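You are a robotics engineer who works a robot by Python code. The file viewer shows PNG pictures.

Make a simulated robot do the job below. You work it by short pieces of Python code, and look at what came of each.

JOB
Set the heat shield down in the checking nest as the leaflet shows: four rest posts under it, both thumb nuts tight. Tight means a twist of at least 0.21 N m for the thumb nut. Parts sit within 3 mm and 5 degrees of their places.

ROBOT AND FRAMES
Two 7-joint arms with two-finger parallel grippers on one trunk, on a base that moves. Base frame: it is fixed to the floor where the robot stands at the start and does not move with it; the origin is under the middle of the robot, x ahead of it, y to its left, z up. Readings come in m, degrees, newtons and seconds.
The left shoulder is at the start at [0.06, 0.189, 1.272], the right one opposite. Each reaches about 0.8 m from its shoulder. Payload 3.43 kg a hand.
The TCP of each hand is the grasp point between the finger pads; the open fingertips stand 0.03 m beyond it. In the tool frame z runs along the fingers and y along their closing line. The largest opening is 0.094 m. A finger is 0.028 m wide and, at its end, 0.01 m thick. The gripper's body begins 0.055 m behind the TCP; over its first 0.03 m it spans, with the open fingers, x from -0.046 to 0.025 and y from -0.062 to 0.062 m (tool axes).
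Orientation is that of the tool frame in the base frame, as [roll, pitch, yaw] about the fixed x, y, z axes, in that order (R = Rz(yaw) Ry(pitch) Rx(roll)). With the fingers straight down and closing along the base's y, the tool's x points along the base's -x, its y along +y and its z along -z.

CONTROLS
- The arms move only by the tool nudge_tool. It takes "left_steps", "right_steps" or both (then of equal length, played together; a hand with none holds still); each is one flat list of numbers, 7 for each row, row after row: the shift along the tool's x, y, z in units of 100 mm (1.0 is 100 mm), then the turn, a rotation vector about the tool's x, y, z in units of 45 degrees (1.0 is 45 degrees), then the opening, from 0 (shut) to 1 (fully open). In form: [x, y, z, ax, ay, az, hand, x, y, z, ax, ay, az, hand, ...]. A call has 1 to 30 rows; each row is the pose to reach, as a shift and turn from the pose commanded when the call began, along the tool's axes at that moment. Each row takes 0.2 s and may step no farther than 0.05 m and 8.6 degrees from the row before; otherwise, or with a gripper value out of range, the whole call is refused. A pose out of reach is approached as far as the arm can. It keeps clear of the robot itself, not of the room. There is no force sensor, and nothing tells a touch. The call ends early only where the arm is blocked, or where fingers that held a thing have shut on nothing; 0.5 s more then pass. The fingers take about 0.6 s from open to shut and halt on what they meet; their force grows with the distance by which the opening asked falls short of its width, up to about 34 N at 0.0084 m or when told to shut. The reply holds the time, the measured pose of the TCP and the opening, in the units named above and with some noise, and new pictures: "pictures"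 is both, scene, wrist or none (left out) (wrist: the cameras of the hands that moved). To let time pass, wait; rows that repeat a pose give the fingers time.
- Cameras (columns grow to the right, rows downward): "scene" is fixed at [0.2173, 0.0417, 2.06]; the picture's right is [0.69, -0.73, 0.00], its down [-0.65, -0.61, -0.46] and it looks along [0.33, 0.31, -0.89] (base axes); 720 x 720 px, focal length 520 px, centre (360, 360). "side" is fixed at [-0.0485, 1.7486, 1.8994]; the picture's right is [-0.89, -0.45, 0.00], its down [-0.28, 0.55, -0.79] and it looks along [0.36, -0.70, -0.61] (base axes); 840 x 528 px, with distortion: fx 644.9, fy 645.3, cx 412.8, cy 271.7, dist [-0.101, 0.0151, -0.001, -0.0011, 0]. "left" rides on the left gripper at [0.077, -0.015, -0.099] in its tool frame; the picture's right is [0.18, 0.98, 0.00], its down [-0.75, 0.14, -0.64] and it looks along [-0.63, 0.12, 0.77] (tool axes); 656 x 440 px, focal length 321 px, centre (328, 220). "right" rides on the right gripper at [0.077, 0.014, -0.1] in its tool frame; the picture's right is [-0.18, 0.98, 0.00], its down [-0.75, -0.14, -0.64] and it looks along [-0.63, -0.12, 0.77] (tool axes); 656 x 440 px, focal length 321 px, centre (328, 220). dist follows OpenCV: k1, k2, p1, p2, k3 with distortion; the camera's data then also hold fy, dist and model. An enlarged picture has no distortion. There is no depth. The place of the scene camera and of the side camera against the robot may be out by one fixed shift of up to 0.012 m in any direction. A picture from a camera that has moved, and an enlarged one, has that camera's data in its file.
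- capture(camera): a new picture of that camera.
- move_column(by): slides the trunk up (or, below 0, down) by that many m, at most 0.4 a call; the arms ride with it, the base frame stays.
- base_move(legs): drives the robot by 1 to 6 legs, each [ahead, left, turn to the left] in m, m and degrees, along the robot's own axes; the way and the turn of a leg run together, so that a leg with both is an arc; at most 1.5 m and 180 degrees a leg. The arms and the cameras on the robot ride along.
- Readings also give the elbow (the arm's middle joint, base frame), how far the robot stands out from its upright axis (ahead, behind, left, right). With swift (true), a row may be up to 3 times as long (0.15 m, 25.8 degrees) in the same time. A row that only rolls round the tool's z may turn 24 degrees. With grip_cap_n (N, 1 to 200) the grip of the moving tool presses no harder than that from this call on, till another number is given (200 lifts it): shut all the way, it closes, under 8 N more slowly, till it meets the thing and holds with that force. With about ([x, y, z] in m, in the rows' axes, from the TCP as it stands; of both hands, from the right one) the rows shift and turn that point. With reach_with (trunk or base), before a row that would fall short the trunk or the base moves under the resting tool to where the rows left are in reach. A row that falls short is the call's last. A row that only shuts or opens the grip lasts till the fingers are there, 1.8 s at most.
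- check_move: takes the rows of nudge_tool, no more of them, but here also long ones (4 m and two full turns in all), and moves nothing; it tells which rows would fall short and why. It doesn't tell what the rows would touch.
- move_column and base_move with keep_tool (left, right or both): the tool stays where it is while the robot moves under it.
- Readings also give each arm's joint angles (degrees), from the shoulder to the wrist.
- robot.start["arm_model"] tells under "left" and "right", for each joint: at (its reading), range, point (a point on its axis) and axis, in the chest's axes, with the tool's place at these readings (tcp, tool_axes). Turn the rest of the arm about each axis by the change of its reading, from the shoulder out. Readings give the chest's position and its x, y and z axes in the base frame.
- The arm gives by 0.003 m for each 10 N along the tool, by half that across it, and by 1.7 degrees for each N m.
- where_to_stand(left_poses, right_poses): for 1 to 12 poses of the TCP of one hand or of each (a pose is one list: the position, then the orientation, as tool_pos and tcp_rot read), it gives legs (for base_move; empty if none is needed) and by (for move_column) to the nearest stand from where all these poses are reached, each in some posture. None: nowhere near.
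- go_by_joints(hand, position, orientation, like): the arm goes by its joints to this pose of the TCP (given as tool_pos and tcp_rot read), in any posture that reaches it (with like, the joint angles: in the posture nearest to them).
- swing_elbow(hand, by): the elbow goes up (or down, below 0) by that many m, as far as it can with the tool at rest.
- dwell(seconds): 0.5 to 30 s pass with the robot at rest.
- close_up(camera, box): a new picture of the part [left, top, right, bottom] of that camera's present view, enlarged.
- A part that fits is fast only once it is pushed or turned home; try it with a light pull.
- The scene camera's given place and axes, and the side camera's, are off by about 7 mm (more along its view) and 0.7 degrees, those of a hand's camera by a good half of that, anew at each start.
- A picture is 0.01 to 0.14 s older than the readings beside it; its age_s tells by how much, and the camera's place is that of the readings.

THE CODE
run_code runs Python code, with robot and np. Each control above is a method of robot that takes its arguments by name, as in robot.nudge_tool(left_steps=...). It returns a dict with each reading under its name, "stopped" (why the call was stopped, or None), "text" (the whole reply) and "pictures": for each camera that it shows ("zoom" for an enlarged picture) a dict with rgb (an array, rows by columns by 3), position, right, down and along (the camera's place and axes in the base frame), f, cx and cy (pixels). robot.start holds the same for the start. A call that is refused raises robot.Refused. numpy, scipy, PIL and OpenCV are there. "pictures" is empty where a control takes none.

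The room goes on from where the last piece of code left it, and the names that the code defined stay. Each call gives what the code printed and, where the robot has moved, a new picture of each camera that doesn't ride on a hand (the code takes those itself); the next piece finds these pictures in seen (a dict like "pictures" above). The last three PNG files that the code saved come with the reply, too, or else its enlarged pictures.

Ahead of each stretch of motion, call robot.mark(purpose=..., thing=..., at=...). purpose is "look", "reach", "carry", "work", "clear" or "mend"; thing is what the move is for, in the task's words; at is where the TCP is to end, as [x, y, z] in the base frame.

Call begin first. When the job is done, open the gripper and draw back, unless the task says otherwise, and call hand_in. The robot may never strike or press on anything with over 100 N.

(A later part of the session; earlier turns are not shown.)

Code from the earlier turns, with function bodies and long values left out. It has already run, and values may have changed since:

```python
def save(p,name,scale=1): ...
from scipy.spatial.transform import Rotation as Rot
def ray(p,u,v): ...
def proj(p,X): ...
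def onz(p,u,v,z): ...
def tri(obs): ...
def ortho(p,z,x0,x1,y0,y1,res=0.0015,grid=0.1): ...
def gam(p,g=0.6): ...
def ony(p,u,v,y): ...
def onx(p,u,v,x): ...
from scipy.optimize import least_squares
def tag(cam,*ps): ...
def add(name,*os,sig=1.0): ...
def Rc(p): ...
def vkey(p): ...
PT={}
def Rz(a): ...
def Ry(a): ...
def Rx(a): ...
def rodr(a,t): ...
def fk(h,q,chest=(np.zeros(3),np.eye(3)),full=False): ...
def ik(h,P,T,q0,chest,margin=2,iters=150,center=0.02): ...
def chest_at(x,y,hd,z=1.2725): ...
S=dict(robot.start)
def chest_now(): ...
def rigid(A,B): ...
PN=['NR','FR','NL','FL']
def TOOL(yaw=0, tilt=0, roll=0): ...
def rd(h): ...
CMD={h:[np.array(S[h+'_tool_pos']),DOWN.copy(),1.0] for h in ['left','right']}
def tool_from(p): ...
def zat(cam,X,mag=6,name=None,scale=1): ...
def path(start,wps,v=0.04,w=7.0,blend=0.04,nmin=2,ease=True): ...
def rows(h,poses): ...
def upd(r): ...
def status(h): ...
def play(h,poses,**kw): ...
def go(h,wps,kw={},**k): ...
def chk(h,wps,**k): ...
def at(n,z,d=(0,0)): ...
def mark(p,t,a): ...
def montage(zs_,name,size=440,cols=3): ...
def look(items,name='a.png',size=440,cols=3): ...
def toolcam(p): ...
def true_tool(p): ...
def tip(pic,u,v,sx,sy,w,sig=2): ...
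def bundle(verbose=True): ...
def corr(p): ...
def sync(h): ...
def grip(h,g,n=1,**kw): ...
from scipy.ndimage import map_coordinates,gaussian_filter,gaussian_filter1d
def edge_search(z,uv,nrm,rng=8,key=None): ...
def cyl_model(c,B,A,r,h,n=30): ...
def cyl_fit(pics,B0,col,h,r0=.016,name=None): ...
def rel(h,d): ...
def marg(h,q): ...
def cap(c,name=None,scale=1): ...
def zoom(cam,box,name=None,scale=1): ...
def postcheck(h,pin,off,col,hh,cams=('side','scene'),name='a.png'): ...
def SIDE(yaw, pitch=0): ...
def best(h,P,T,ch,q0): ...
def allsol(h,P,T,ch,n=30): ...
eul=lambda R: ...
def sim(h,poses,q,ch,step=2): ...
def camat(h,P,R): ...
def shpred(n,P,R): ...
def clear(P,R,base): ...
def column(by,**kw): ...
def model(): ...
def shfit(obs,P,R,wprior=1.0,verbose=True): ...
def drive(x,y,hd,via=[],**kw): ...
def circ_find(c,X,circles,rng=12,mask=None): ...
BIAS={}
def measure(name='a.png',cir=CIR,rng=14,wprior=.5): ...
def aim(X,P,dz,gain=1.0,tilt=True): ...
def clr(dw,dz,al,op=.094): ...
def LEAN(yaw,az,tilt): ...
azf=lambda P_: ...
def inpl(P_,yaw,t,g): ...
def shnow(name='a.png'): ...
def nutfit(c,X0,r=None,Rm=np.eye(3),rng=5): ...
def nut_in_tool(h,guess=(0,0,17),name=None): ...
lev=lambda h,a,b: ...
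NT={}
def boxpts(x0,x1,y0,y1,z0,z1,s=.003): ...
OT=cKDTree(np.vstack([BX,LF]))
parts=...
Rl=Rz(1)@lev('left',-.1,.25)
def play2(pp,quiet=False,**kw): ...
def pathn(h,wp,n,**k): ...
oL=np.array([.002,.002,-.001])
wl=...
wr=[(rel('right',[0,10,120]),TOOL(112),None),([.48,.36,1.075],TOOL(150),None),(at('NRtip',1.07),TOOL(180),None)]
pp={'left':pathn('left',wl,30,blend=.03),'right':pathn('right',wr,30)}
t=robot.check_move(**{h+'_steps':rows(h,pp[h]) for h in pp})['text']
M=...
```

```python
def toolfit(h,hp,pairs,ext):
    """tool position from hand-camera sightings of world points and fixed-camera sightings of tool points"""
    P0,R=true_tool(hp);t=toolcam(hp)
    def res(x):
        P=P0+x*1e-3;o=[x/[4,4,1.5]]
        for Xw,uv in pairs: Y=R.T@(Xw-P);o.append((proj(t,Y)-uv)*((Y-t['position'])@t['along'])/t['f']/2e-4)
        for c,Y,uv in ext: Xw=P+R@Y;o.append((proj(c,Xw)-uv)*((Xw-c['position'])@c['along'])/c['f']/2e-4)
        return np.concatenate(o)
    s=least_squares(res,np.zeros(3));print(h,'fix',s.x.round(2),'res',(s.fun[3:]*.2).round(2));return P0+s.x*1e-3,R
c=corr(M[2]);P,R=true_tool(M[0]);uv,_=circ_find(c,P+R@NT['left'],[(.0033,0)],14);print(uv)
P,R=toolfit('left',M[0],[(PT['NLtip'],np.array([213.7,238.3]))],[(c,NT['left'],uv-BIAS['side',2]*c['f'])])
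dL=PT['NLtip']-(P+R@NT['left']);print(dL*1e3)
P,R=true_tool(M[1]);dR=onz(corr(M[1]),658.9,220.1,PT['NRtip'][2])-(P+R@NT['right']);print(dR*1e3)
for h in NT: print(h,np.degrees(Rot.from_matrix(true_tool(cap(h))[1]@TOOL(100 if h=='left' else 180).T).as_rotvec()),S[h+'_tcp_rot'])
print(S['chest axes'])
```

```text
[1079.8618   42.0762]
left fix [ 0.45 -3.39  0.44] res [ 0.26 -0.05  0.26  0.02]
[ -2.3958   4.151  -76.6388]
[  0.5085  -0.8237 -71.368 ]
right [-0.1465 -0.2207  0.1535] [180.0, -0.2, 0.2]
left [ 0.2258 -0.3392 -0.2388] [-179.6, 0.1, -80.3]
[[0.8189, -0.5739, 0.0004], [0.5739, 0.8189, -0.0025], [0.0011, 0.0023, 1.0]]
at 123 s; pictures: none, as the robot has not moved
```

```python
def spin(h,angs,shifts,gs,ctr=None,R0=None):
    """poses turned clockwise (seen from above) by angs about the tool point ctr, which is shifted by shifts (world, m)"""
    P0,Rc0,_=CMD[h];ctr=np.zeros(3) if ctr is None else np.array(ctr);C=P0+Rc0@ctr;R0=Rc0 if R0 is None else R0
    return [(C+np.array(s_)-R0@Rz(a)@ctr,R0@Rz(a),g) for a,s_,g in zip(angs,shifts,gs)]
def ramp(n,ta=1.5):
    i=np.arange(1,n+1);vm=1/(n-ta);return np.where(i<ta,vm*i*i/(2*ta),np.where(i>n-ta,1-vm*(n-i)**2/(2*ta),vm*(i-ta/2)))
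u=ramp(19);v=np.minimum(u*1.5,1)
pp={'left':spin('left',-143*u,np.c_[v*dL[0],v*dL[1],-.0525*u],[0.]*19,NT['left'],lev('left',-.25,.25)),
    'right':spin('right',-6*u,np.c_[v*dR[0],v*dR[1],-.0473*u],[0.]*19,NT['right'],lev('right',.1,.2))}
r=play2(pp)
STUD={'left':'NLtip','right':'NRtip'};SOFF={'left':np.array([-.00047,-.00015,-.016]),'right':np.array([0,0,-.016])}
M=look([('left','NLtip',4),('right','NRtip',4),('side','NLtip',6),('scene','NRtip',6),('side','NRtip',6)])
```

```text
left t 127.0 P [0.4037 1.1829 1.0216] P-cmd mm [-1.2 -3.9  0.1] rot [-0.08 -0.52 -0.28] | read-P [0.5 0.6 0.2] [ 0.24  0.09 -0.12] w 0.0268 q [115.6, 60.8, 19.4, 56.6, 0.4, 43.2, 161.8] chest z 1.3325
right t 127.0 P [0.4405 0.5146 1.0221] P-cmd mm [ 0.8  0.5 -0.6] rot [-0.26 -0.26 -0.2 ] | read-P [-2.1 -1.3  1.9] [0.05 0.15 0.  ] w 0.0268 q [-58.3, 38.0, 31.8, 94.4, 0.1, 15.6, -162.7] chest z 1.3325
left NLtip [220.7 218.1]
right NRtip [660.5 219.5]
side NLtip [1100.1  220.4]
scene NRtip [220.5 660.7]
side NRtip [660.  660.6]
at 127 s; pictures: scene, side, a.png
```

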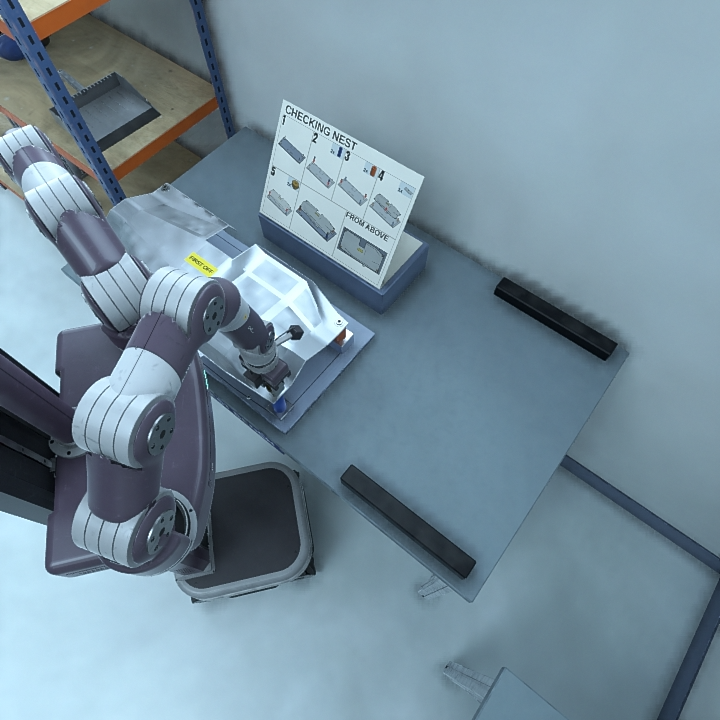

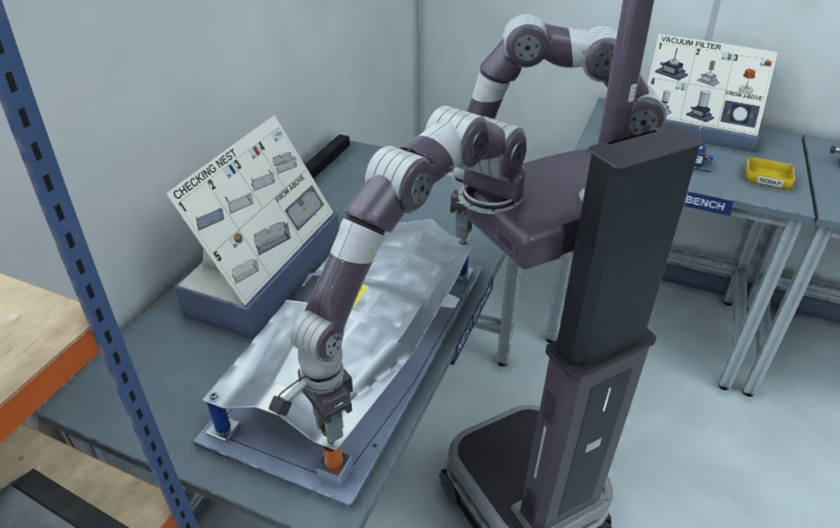

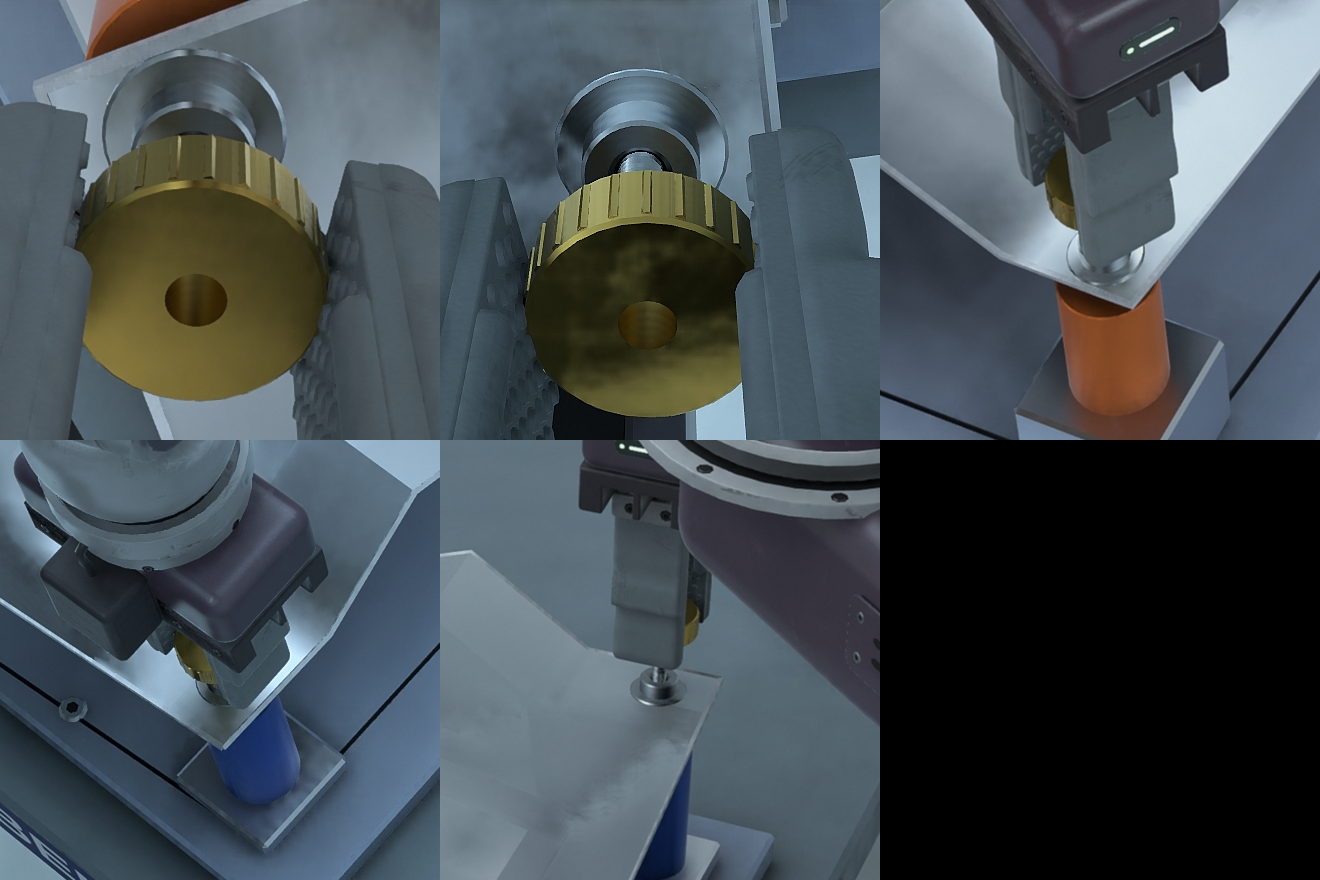

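```python
from scipy.optimize import minimize
FL_=[(.0115,.0156,85),(.012,.0161,85),(.0075,.009,55),(.008,.0095,55)]
def stud_in_tool(h,cir=FL_,name=None,fixz=False):
    p=cap(h);P,R=true_tool(p);t=toolcam(p);z0=P[2]-PT[STUD[h]][2];u,v=proj(t,[0,0,z0+.005]);z=zoom(h,[u-82,v-55,u+82,v+55],name);c=toolcam(z)
    a0=np.arctan2(t['position'][1],t['position'][0]);Y=[];Tn=[]
    for r_,dz,half in cir:
        a=a0+np.radians(np.linspace(-half,half,int(half)));Y.append(np.c_[r_*np.cos(a),r_*np.sin(a),0*a+dz]);Tn.append(np.c_[-np.sin(a),np.cos(a),0*a])
    Y=np.vstack(Y);Tn=np.vstack(Tn);im=gaussian_filter(z['rgb'].astype(float).mean(2),.9);gy,gx=np.gradient(im)
    tt=proj(c,Y+[0,0,z0]+1e-4*Tn)-proj(c,Y+[0,0,z0]);n=np.c_[tt[:,1],-tt[:,0]];n/=np.linalg.norm(n,axis=1)[:,None]
    def X_(x): B=np.array([x[0]*1e-3,x[1]*1e-3,z0+.016]);d=B-c['position'];return B+d/d[2]*x[2]*1e-3-[0,0,.016]
    def sc(x):
        uv=proj(c,Y+X_(x))-.5;g=np.abs(map_coordinates(gx,uv.T[::-1],order=1)*n[:,0]+map_coordinates(gy,uv.T[::-1],order=1)*n[:,1]);return -np.sqrt(g).mean()
    g=np.arange(-4,4.01,.2);x0=min(([a,b,0] for a in g for b in g),key=sc)
    s0=minimize(lambda y:sc([y[0],y[1],0]),x0[:2],method='Nelder-Mead',options={'initial_simplex':np.array(x0[:2])+np.vstack([[0,0],.1*np.eye(2)])})
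    x0=np.r_[s0.x,0];s=minimize(sc,x0,method='Nelder-Mead',options={'initial_simplex':x0+np.vstack([[0,0,0],np.diag([.1,.1,1])])})
    so=R.T@np.r_[SOFF[h][:2],0];A=X_(x0)-so;B=X_(s.x)-so
    print(h,'stud tip in tool: read z',(A*1e3).round(2),'free z',(B*1e3).round(2),'score %.1f %.1f'%(-s0.fun,-s.fun))
    return (A+B)/2,R,z
DD={}
for h in('left','right'):
    X,R,z=stud_in_tool(h);NT[h],_=nut_in_tool(h,NT[h]*1e3);DD[h]=R@(X-NT[h]);print('   world stud-nut',(DD[h]*1e3).round(2))
save(np.zeros((8,8,3),np.uint8),'a.png')
```

```text
left stud tip in tool: read z [ 0.5  -0.64 39.56] free z [-0.51 -0.52 41.79] score 3.7 3.8
left nut top in tool mm [ 0.44 -0.12 17.54] [13.5   3.34] [75, 94] 0.2
   world stud-nut [ -0.5   -0.32 -23.13]
right stud tip in tool: read z [ 0.18 -1.06 40.  ] free z [-0.86 -1.33 42.27] score 3.8 4.1
right nut top in tool mm [-0.89  0.06 16.72] [13.5   3.37] [71, 95] 0.22
   world stud-nut [  0.44   1.24 -24.42]
at 127 s; pictures: a.png
```

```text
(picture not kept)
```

```python
FL_=[(a*.988,b,c_) for a,b,c_ in FL_]
mark('work','both thumb nuts',at('NRtip',1.01))
u=np.array([.05,.2,.45,.7,.9,1]);v=np.array([.7,1,1,1,1,1])
pp={'left':spin('left',0*u,np.c_[v*-.45,v*.1,-5.3*u]*1e-3,[0.]*6),'right':spin('right',0*u,np.c_[v*.65,v*1.15,-6.8*u]*1e-3,[0.]*6)}
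r=play2(pp)
def both(name='a.png',extra=True):
    zz=[];o={}
    for h in('left','right'):
        X,R,z=stud_in_tool(h,FL_);NT[h],z2=nut_in_tool(h,NT[h]*1e3);print('   tool stud-nut',((X-NT[h])*1e3).round(2));zz.append((z,(328,220)));o[h]=(X,R,z,z2)
    if extra:
        for cam,n in(('side','NLtip'),('side','NRtip')): z=zat(cam,PT[n]);zz.append((z,proj(corr(z),PT[n])))
    montage(zz,name,440,2);return o
o=both()
```

```text
left t 128.6 P [0.4038 1.1833 1.0172] P-cmd mm [-0.7 -3.6  1. ] rot [ 0.02 -0.45  0.09] | read-P [ 0.7  1.2 -0.6] [ 0.01 -0.02 -0.09] w 0.0268 q [115.7, 61.6, 19.4, 56.1, 0.4, 43.0, 162.1] chest z 1.3325
right t 128.6 P [0.4409 0.514  1.0156] P-cmd mm [ 0.6 -1.3 -0.3] rot [-0.26 -0.08 -0.28] | read-P [ 0.2  0.8 -0.2] [ 0.05 -0.03  0.08] w 0.0268 q [-58.4, 39.4, 32.0, 93.4, 0.1, 15.1, -162.6] chest z 1.3325
left stud tip in tool: read z [ 0.54 -0.4  35.16] free z [ 0.53 -0.4  35.18] score 3.6 3.6
left nut top in tool mm [ 0.5  -0.13 17.46] [13.5   3.32] [75, 96] 0.19
   tool stud-nut [ 0.04 -0.27 17.72]
right stud tip in tool: read z [-0.91 -0.31 33.54] free z [-0.97 -0.33 33.67] score 4.3 4.3
right nut top in tool mm [-0.89  0.06 16.72] [13.5   3.35] [73, 93] 0.17
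   tool stud-nut [-0.05 -0.38 16.89]
at 129 s; pictures: scene, side, a.png
```

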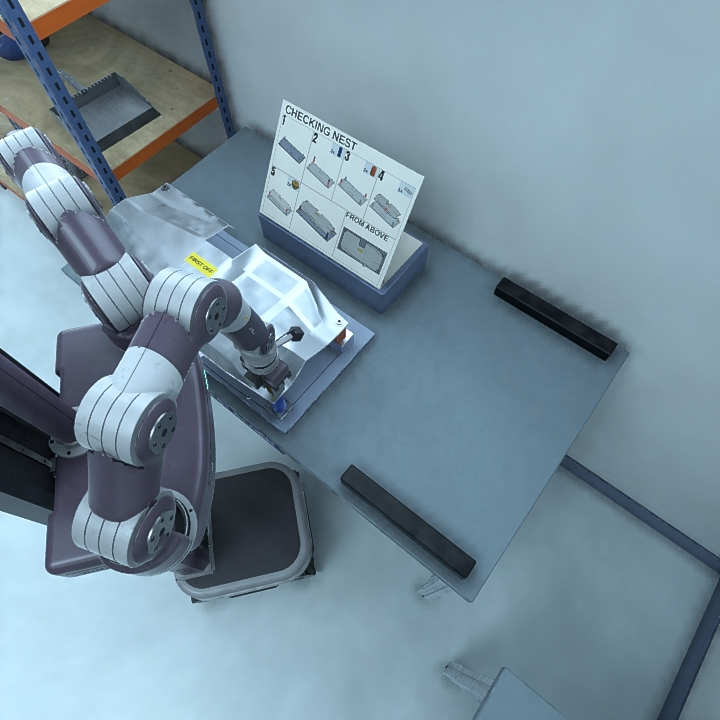

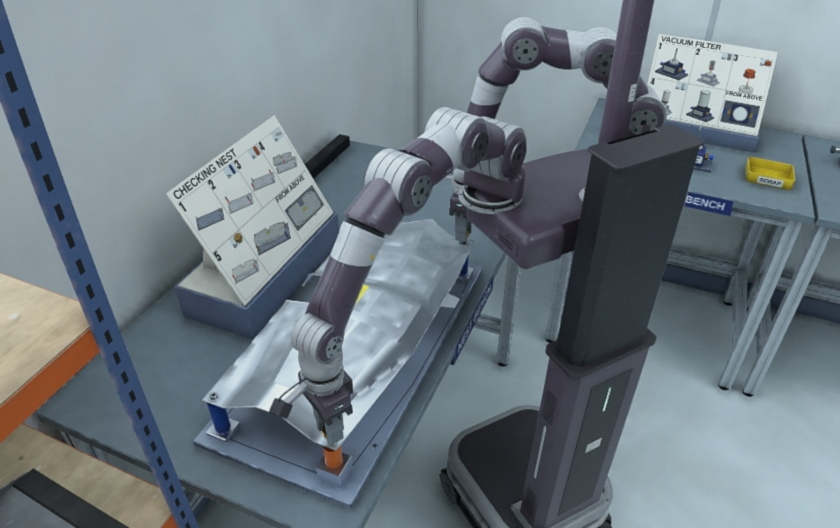

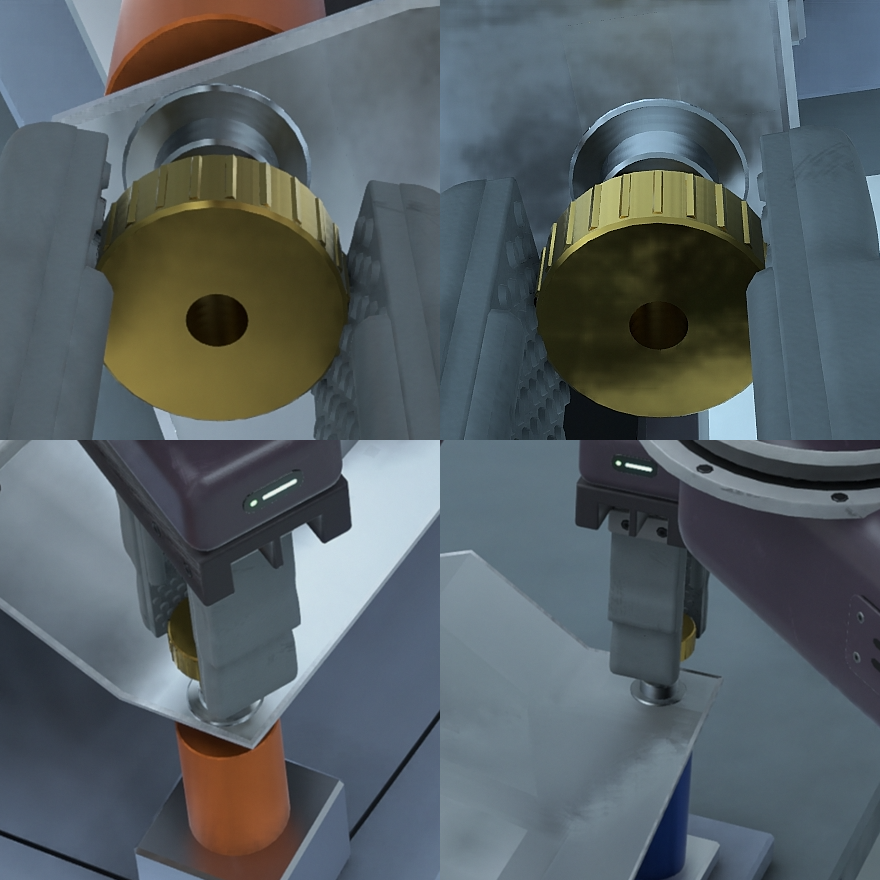

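```python
u=np.array([.3,.7,1])
pp={'left':spin('left',0*u,np.c_[0*u,0*u,-3.4*u]*1e-3,[0.]*3),'right':spin('right',0*u,np.c_[0*u,0*u,-2.8*u]*1e-3,[0.]*3)}
r=play2(pp);o=both()
print([l for l in r['text'].split('\n') if 'allow' in l])
```

```text
left t 129.6 P [0.4036 1.183  1.0129] P-cmd mm [-0.8 -3.9  0.1] rot [-0.08 -0.38  0.01] | read-P [ 1.2 -0.4  0.1] [ 0.06  0.04 -0.01] w 0.0268 q [115.6, 62.1, 19.4, 55.8, 0.3, 42.8, 162.2] chest z 1.3325
right t 129.6 P [0.4408 0.5141 1.0135] P-cmd mm [ 0.5 -1.2  0.4] rot [-0.28 -0.27 -0.19] | read-P [-0.3  0.4 -1.5] [ 0.08  0.06 -0.01] w 0.0268 q [-58.4, 39.7, 32.1, 93.2, 0.1, 14.7, -162.5] chest z 1.3325
left stud tip in tool: read z [ 0.86 -0.37 30.81] free z [ 1.28 -0.45 29.79] score 3.0 3.0
left nut top in tool mm [ 0.36 -0.1  17.78] [13.5   3.31] [78, 96] 0.2
   tool stud-nut [ 0.71 -0.31 12.53]
right stud tip in tool: read z [-0.9  -0.04 31.39] free z [-0.91 -0.04 31.41] score 3.6 3.6
right nut top in tool mm [-0.92  0.03 17.22] [13.5   3.35] [72, 96] 0.14
   tool stud-nut [ 0.02 -0.07 14.18]
["left joints allow a turn about the tool's z of: [330.0, -10.0]", "right joints allow a turn about the tool's z of: [330.0, -10.0]"]
at 130 s; pictures: scene, side, a.png
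```

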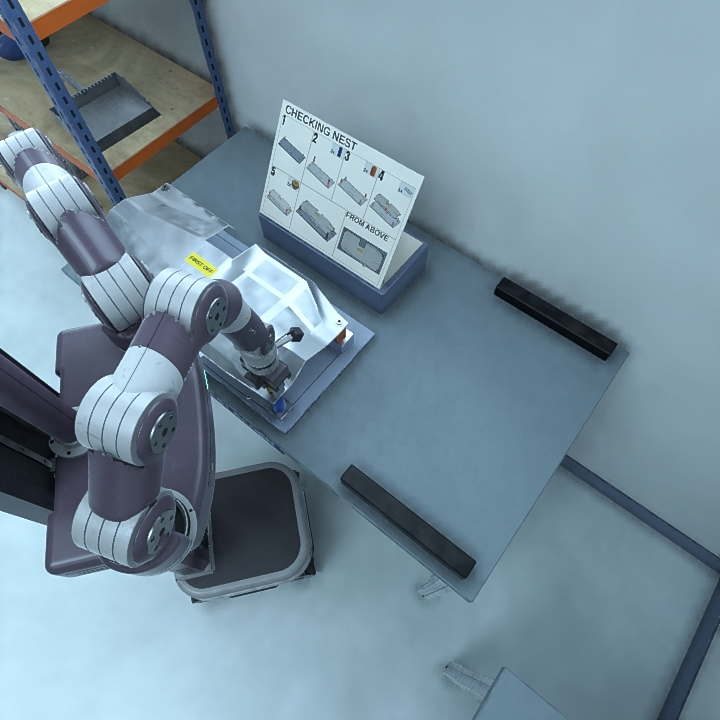

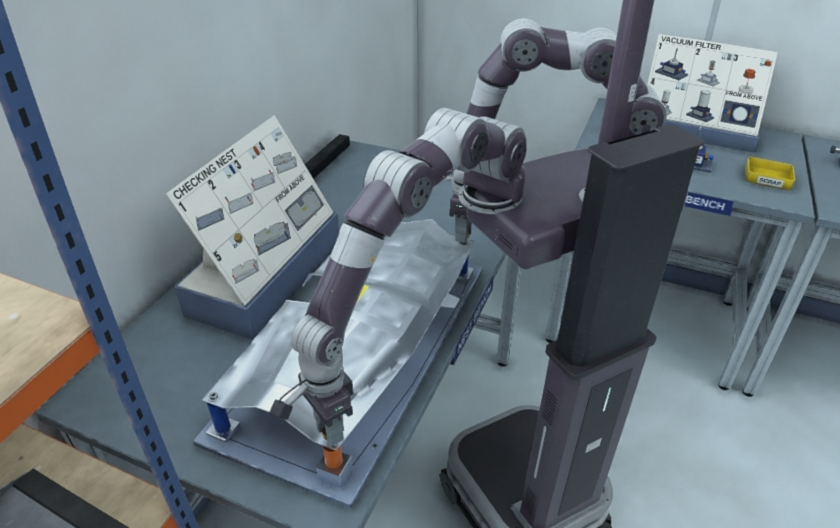

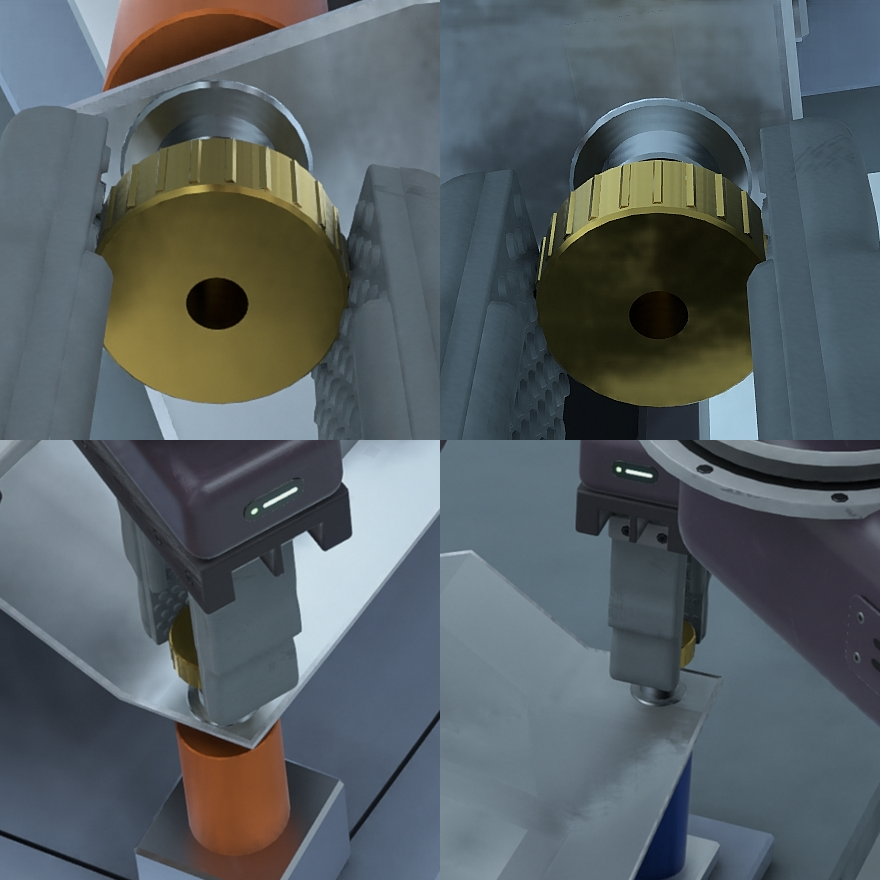

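```python
ang=np.r_[4,12,20,20+np.cumsum([16]+[22]*12+[14,6])];n=len(ang);print(ang[-1],n)
feed=np.interp(np.arange(n),[-1,2,n-1],[0,2.2,3.0])*1e-3
pp={h:spin(h,ang,np.c_[0*feed,0*feed,-feed],[0.]*n,NT[h]*[1,1,0]) for h in('left','right')}
try:
    r=play2(pp)
    o=both()
except robot.Refused as e: print('refused',e)
```

```text
320 18
left t 133.6 P [0.4053 1.1823 1.0116] P-cmd mm [ 0.7 -4.6  1.8] rot [ 0.09 -0.26 -0.04] | read-P [ 1.1  0.8 -0. ] [ 0.04  0.08 -0.26] w 0.0268 q [115.4, 62.3, 19.6, 55.2, -0.1, 42.9, -157.5] chest z 1.3319
right t 133.6 P [0.4414 0.5164 1.0116] P-cmd mm [1.4 0.5 1.5] rot [-0.09 -0.07 -0.  ] | read-P [-0.9 -0.5 -0. ] [0.12 0.16 0.  ] w 0.0268 q [-58.4, 40.1, 32.1, 92.8, 1.1, 15.1, 156.3] chest z 1.3319
left stud tip in tool: read z [ 1.05 -0.21 29.53] free z [ 1.23 -0.22 29.12] score 2.4 2.4
left nut top in tool mm [ 0.5  -0.15 17.54] [13.5  3.3] [72, 96] 0.24
   tool stud-nut [ 0.64 -0.07 11.79]
right stud tip in tool: read z [-0.48  0.15 29.53] free z [-1.05  0.05 30.72] score 3.0 3.0
right nut top in tool mm [-0.97 -0.01 17.23] [13.5   3.34] [77, 96] 0.23
   tool stud-nut [ 0.21  0.11 12.9 ]
at 134 s; pictures: scene, side, a.png
```

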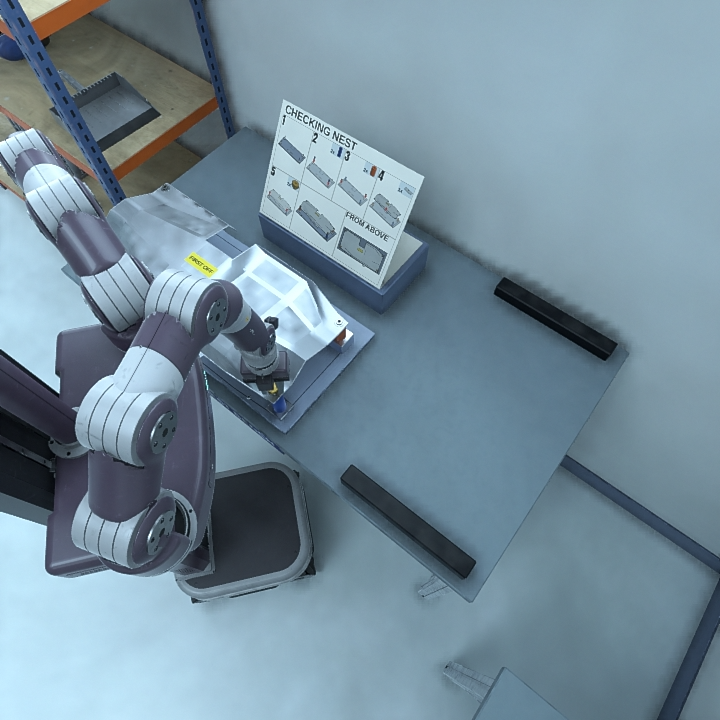

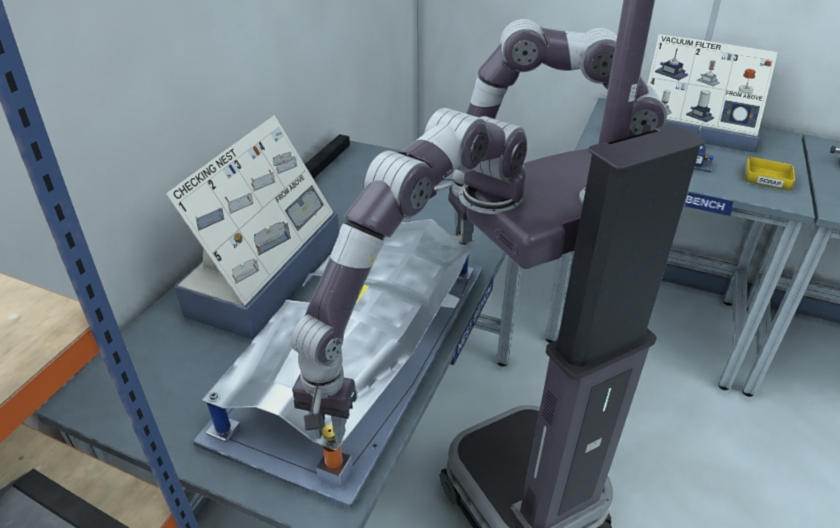

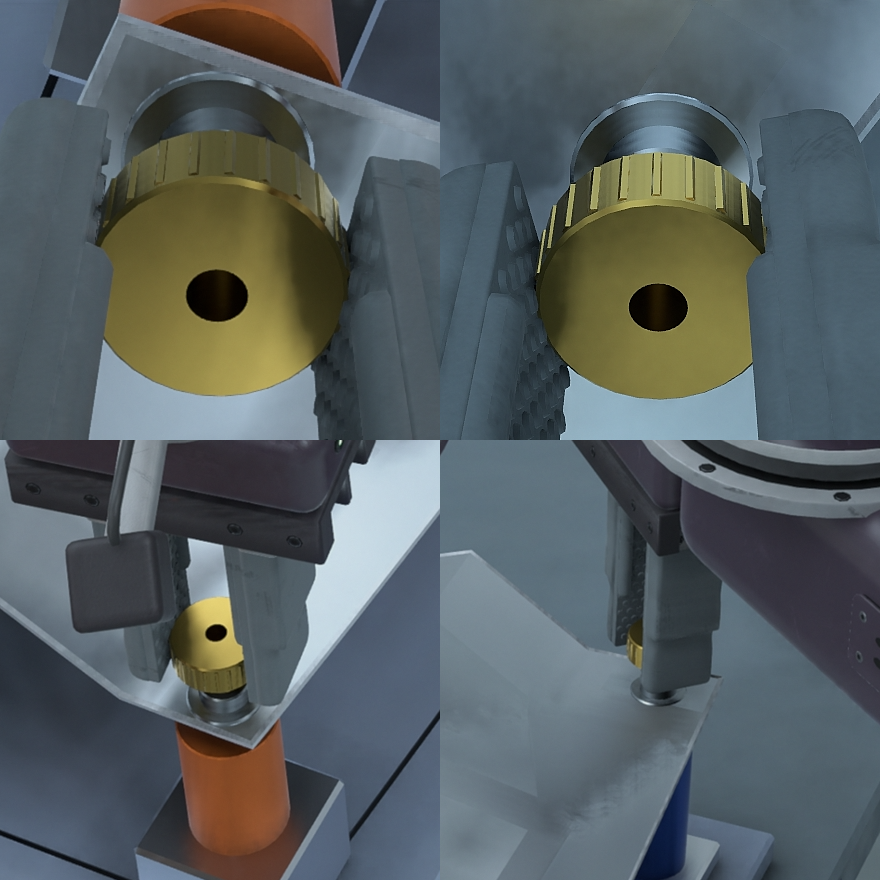

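```python
def nutz(cam,i,z0=.994,cir=[(.0033,0),(.0135,0)]):
    X0=at(PN[i]+'tip',z0);z=zat(cam,X0);c=corr(z);uv,s_=circ_find(c,X0,cir,8);uv=uv-BIAS[cam,i]*c['f'];o_,d=ray(c,*uv);tt=((X0-o_)[:2]@d[:2])/(d[:2]@d[:2]);X=o_+d*tt
    print(cam,PN[i],'nut top z %.2f'%(X[2]*1e3),'lateral',((X-X0)[:2]*1e3).round(2),'score %.1f'%s_);return z
nutz('side',2)
H=('left','right')
back=np.cumsum([8,18]+[23]*12+[13,5]);print(back[-1])
pp={}
for h in H:
    d=CMD[h][1]@(NT[h]*[1,1,0]);u=back/back[-1]
    pp[h]=[(CMD[h][0],CMD[h][1],.43)]+spin(h,-back,u[:,None]*d,[.43]*len(back))
r=play2(pp)
o=both()
nutz('side',2);nutz('side',0);nutz('scene',0)
```

```text
side NL nut top z 995.59 lateral [0.26 0.21] score 4.8
320
left t 137.6 P [0.4035 1.1828 1.0108] P-cmd mm [-0.9 -4.6  1. ] rot [-0.23 -0.39  0.26] | read-P [0.2 1.2 0.8] [ 0.16 -0.04 -0.06] w 0.0408 q [115.7, 62.6, 19.5, 55.0, 0.4, 43.0, 162.2] chest z 1.3312
right t 137.6 P [0.4392 0.5145 1.0096] P-cmd mm [-0.1 -0.6 -0.5] rot [-0.31 -0.12  0.17] | read-P [0.6 0.2 0.2] [-0.   -0.01  0.03] w 0.0407 q [-58.4, 39.2, 34.3, 91.4, -0.1, 15.2, -162.8] chest z 1.3312
left stud tip in tool: read z [ 0.52  0.31 28.71] free z [ 1.21  0.2  27.09] score 2.7 2.7
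left nut top in tool mm [ 0.13  0.64 16.23] [13.5   3.31] [91, 96] 0.17
   tool stud-nut [ 0.73 -0.38 11.67]
right stud tip in tool: read z [ 0.14 -0.41 27.49] free z [-0.31 -0.51 28.44] score 3.0 3.1
right nut top in tool mm [-0.49 -0.41 15.25] [13.5   3.36] [95, 93] 0.19
   tool stud-nut [ 0.4  -0.06 12.72]
side NL nut top z 996.66 lateral [0.76 0.61] score 1.6
side NR nut top z 996.82 lateral [-0.31 -0.12] score 1.2
scene NR nut top z 994.51 lateral [-3.18  1.44] score 1.7
at 138 s; pictures: scene, side, a.png
```

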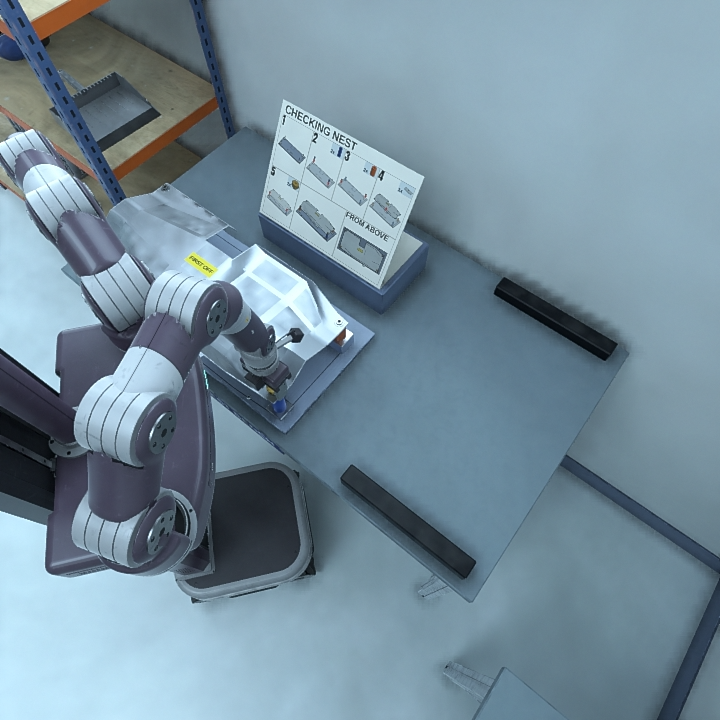

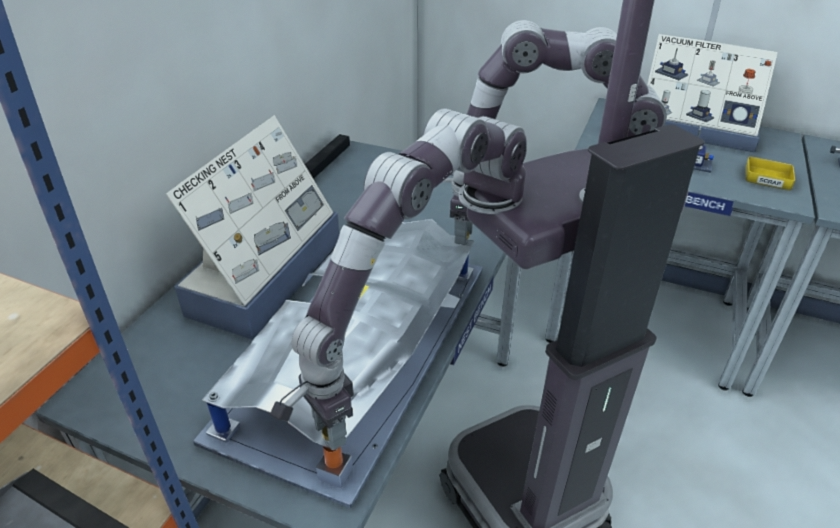

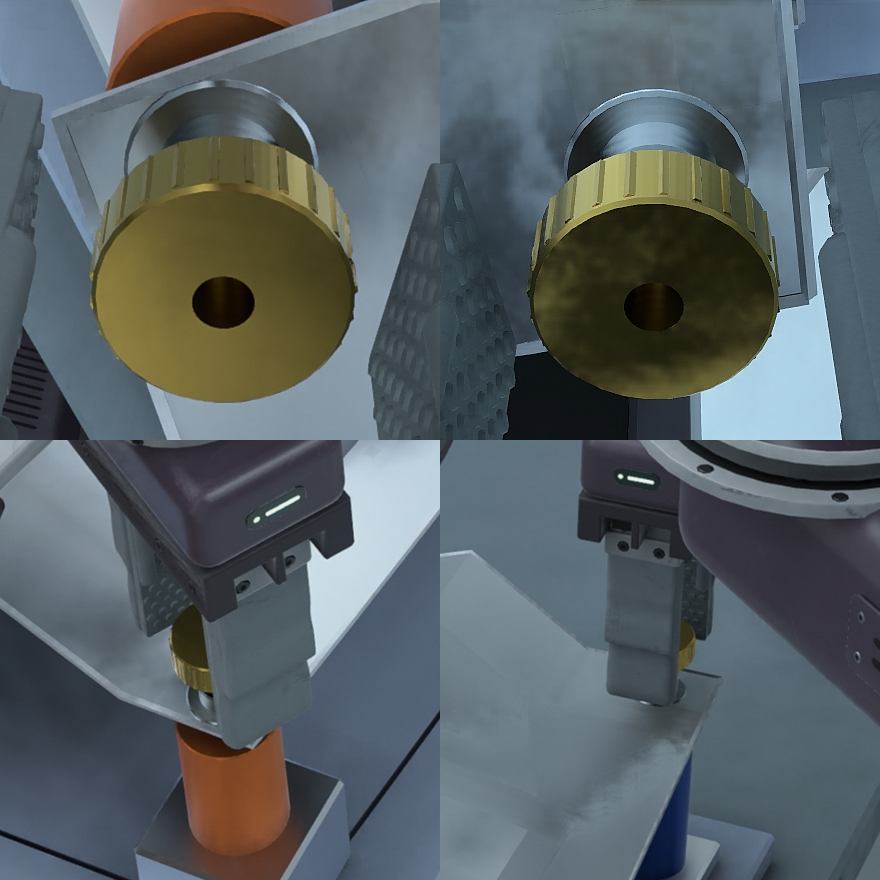

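```python
def stroke(hs=H,ang=np.cumsum([6,16]+[22]*12+[18,11,5]),feed=.001,**kw):
    pp={}
    for h in hs:
        u=ang/ang[-1]
        pp[h]=[(CMD[h][0],CMD[h][1],0.)]+spin(h,ang,np.c_[0*u,0*u,-feed*u],[0.]*len(ang),NT[h]*[1,0,0])
    return play2(pp,**kw)
def unwind(hs=H,back=back):
    pp={}
    for h in hs:
        d=CMD[h][1]@(NT[h]*[1,0,0]);u=back/back[-1]
        pp[h]=[(CMD[h][0],CMD[h][1],.43)]+spin(h,-back,u[:,None]*d,[.43]*len(back))
    return play2(pp)
def knurl(h,z):
    """phase of the ribs about the tool axis, degrees"""
    c=toolcam(z);a0=np.arctan2(c['position'][1],c['position'][0]);a=a0+np.radians(np.arange(-48,48,.25));im=z['rgb'].astype(float).mean(2)
    v=np.mean([map_coordinates(im,(proj(c,NT[h]+np.c_[.0141*np.cos(a),.0141*np.sin(a),0*a+dz])-.5).T[::-1],order=1) for dz in np.linspace(.002,.008,13)],0)
    e=np.abs(gaussian_filter1d(v,2,order=1));e=np.sqrt(e);e-=e.mean();s=(e*np.exp(1j*24*a)*np.hanning(len(a))).sum()
    return round(np.degrees(np.angle(s))/24,2),round(abs(s),1)
print([knurl(h,o[h][3]) for h in H])
r=stroke();o=both();nutz('side',2);print([knurl(h,o[h][3]) for h in H])
```

```text
[(np.float64(-0.14), np.float64(37.4)), (np.float64(0.04), np.float64(51.5))]
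left t 142.2 P [0.4055 1.1833 1.011 ] P-cmd mm [ 1.  -4.1  2.2] rot [ 0.07 -0.39 -0.05] | read-P [-1.  -0.2  0.5] [ 0.18  0.14 -0.05] w 0.0273 q [115.5, 62.3, 20.0, 55.1, 0.0, 42.6, -157.6] chest z 1.3311
right t 142.2 P [0.4401 0.5144 1.0096] P-cmd mm [ 0.8 -1.   0.5] rot [-0.4  -0.    0.18] | read-P [-1.1  0.3 -0.5] [ 0.08  0.01 -0.08] w 0.0269 q [-58.5, 39.6, 33.8, 91.6, 0.1, 15.2, 157.2] chest z 1.3311
left stud tip in tool: read z [ 0.19 -0.16 28.94] free z [ 0.88 -0.28 27.35] score 2.3 2.4
left nut top in tool mm [ 0.29 -0.15 16.44] [13.5  3.3] [70, 96] 0.22
   tool stud-nut [ 0.25 -0.07 11.7 ]
right stud tip in tool: read z [ 0.07 -0.01 27.56] free z [-0.13 -0.06 27.99] score 2.8 2.8
right nut top in tool mm [-0.17 -0.   15.39] [13.5   3.34] [76, 96] 0.2
   tool stud-nut [ 0.13 -0.03 12.38]
side NL nut top z 994.73 lateral [0.24 0.19] score 4.8
[(np.float64(-0.65), np.float64(35.8)), (np.float64(-2.57), np.float64(88.4))]
at 142 s; pictures: scene, side, a.png
```

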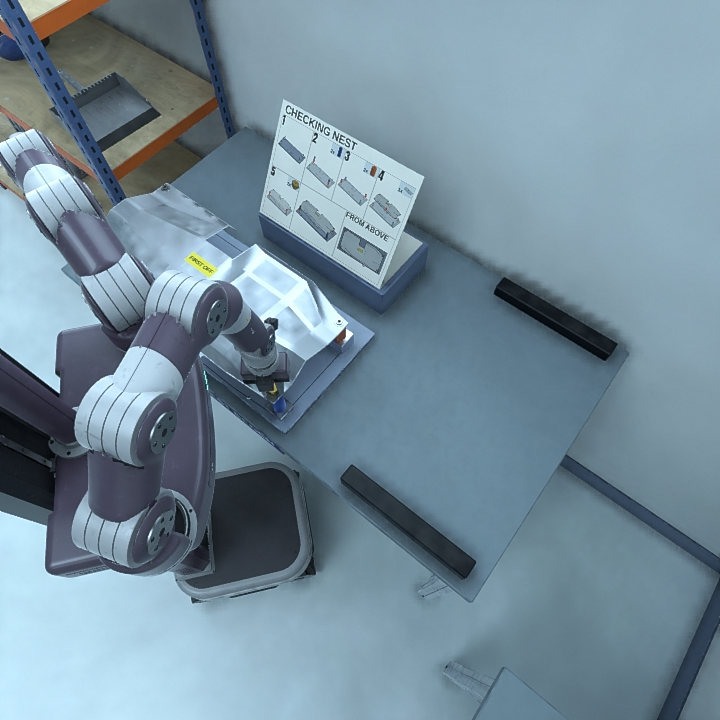

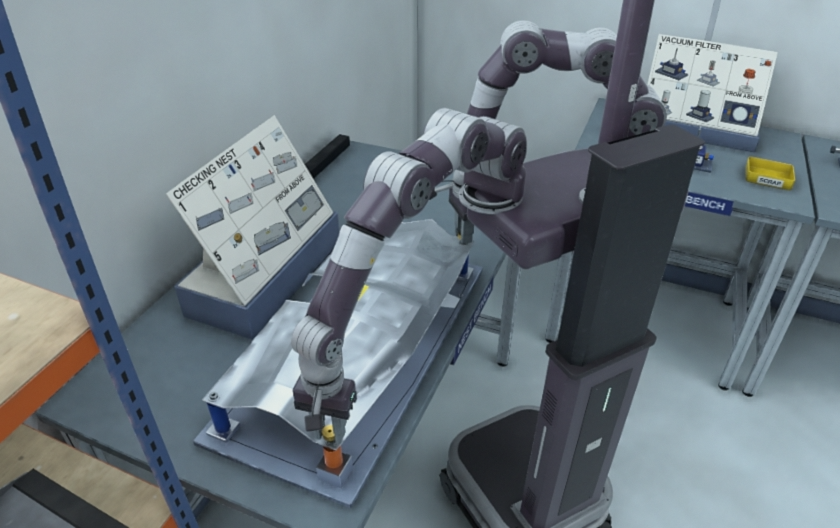

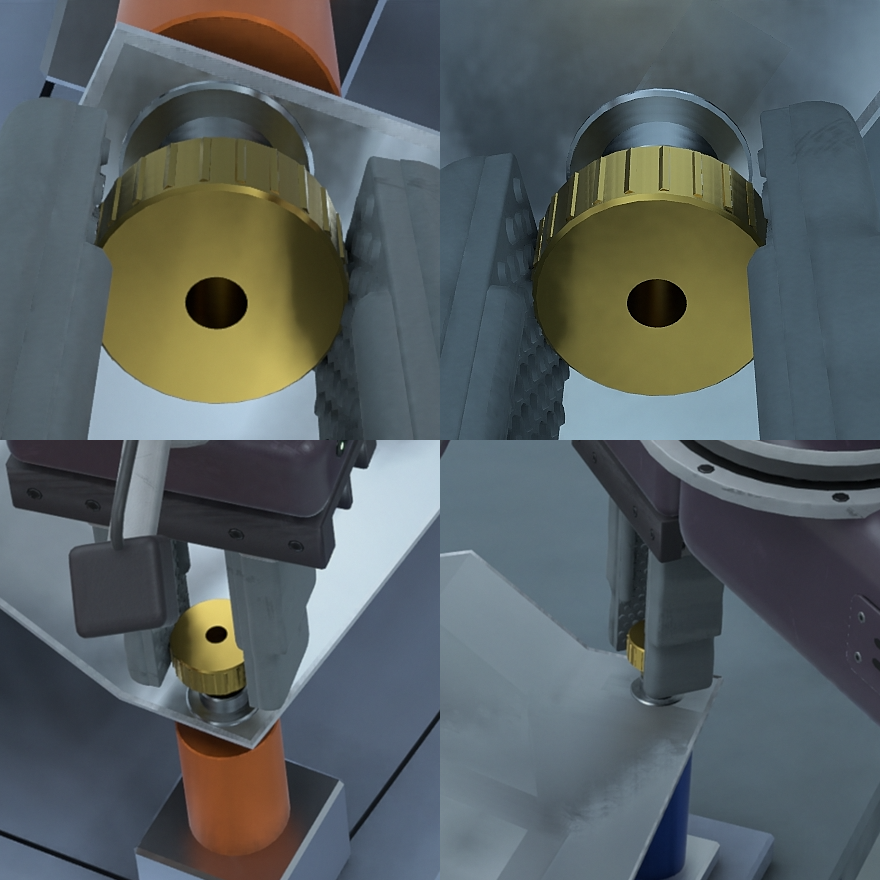

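```python
def gap(h,o):
    """nut top over stud tip, from the two rays with the nut on the stud's axis"""
    X=o[h][0]+[0,0,.016];C=toolcam(o[h][2])['position'];d=X-C;t=((NT[h]-C)[:2]@d[:2])/(d[:2]@d[:2]);return round(((C+d*t)[2]-.016-NT[h][2])*1e3,2)
print('gap',[gap(h,o) for h in H])
zR_prev=zat('side',PT['NRtip']);zS_prev=zat('scene',PT['NRtip'])
r=unwind();o=both(extra=False);print([knurl(h,o[h][3]) for h in H],'gap',[gap(h,o) for h in H])
r=stroke(feed=.0007);o=both();nutz('side',2);print([knurl(h,o[h][3]) for h in H],'gap',[gap(h,o) for h in H])
```

```text
gap [np.float64(12.18), np.float64(12.6)]
left t 146.6 P [0.4046 1.1818 1.0094] P-cmd mm [ 0.2 -5.8  0.6] rot [-0.12 -0.21 -0.14] | read-P [ 0.4  1.  -0.3] [ 0.14 -0.04  0.04] w 0.0399 q [115.5, 62.6, 19.8, 54.8, 0.0, 42.8, 162.3] chest z 1.3312
right t 146.6 P [0.44   0.5144 1.0088] P-cmd mm [ 0.9 -1.  -0.3] rot [-0.06  0.03  0.22] | read-P [-0.7 -0.2  0.3] [ 0.14 -0.11 -0.02] w 0.0412 q [-58.3, 38.6, 35.6, 90.5, 1.1, 15.3, -164.0] chest z 1.3312
left stud tip in tool: read z [ 0.4  -0.23 27.33] free z [ 0.97 -0.31 26.02] score 2.7 2.8
left nut top in tool mm [-0.07 -0.03 15.98] [13.5   3.32] [92, 96] 0.13
   tool stud-nut [ 0.76 -0.25 10.7 ]
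right stud tip in tool: read z [ 0.31 -0.2  26.72] free z [-0.08 -0.28 27.51] score 3.1 3.1
right nut top in tool mm [-0.43 -0.37 15.47] [13.5   3.35] [96, 93] 0.18
   tool stud-nut [ 0.54  0.12 11.64]
[(np.float64(4.98), np.float64(45.4)), (np.float64(4.2), np.float64(94.8))] gap [np.float64(12.15), np.float64(12.6)]
left t 151.4 P [0.4053 1.1826 1.0093] P-cmd mm [ 0.9 -5.   1.2] rot [-0.1 -0.2 -0.2] | read-P [-2.1  1.   0.6] [0.01 0.08 0.  ] w 0.0273 q [115.6, 63.0, 19.8, 54.3, 0.0, 43.1, -157.7] chest z 1.3322
right t 151.4 P [0.4402 0.5162 1.0081] P-cmd mm [ 1.2  0.5 -0.3] rot [-0.13 -0.02 -0.14] | read-P [-1.3 -0.5 -0.4] [ 0.1   0.03 -0.06] w 0.0272 q [-58.5, 39.3, 34.7, 90.9, 1.0, 15.1, 156.6] chest z 1.3322
left stud tip in tool: read z [ 0.13 -0.07 27.24] free z [ 0.97 -0.23 25.3 ] score 2.3 2.4
left nut top in tool mm [-0.02 -0.14 15.89] [13.5  3.3] [70, 96] 0.23
   tool stud-nut [ 0.57 -0.01 10.38]
right stud tip in tool: read z [-0.39  0.08 26.03] free z [-0.21  0.13 25.81] score 2.8 2.8
right nut top in tool mm [-0.56 -0.01 15.  ] [13.5   3.34] [78, 96] 0.19
   tool stud-nut [ 0.26  0.12 10.92]
side NL nut top z 993.87 lateral [0.23 0.18] score 4.8
[(np.float64(4.07), np.float64(41.3)), (np.float64(3.65), np.float64(47.8))] gap [np.float64(11.42), np.float64(11.4)]
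at 151 s; pictures: scene, side, a.png
```

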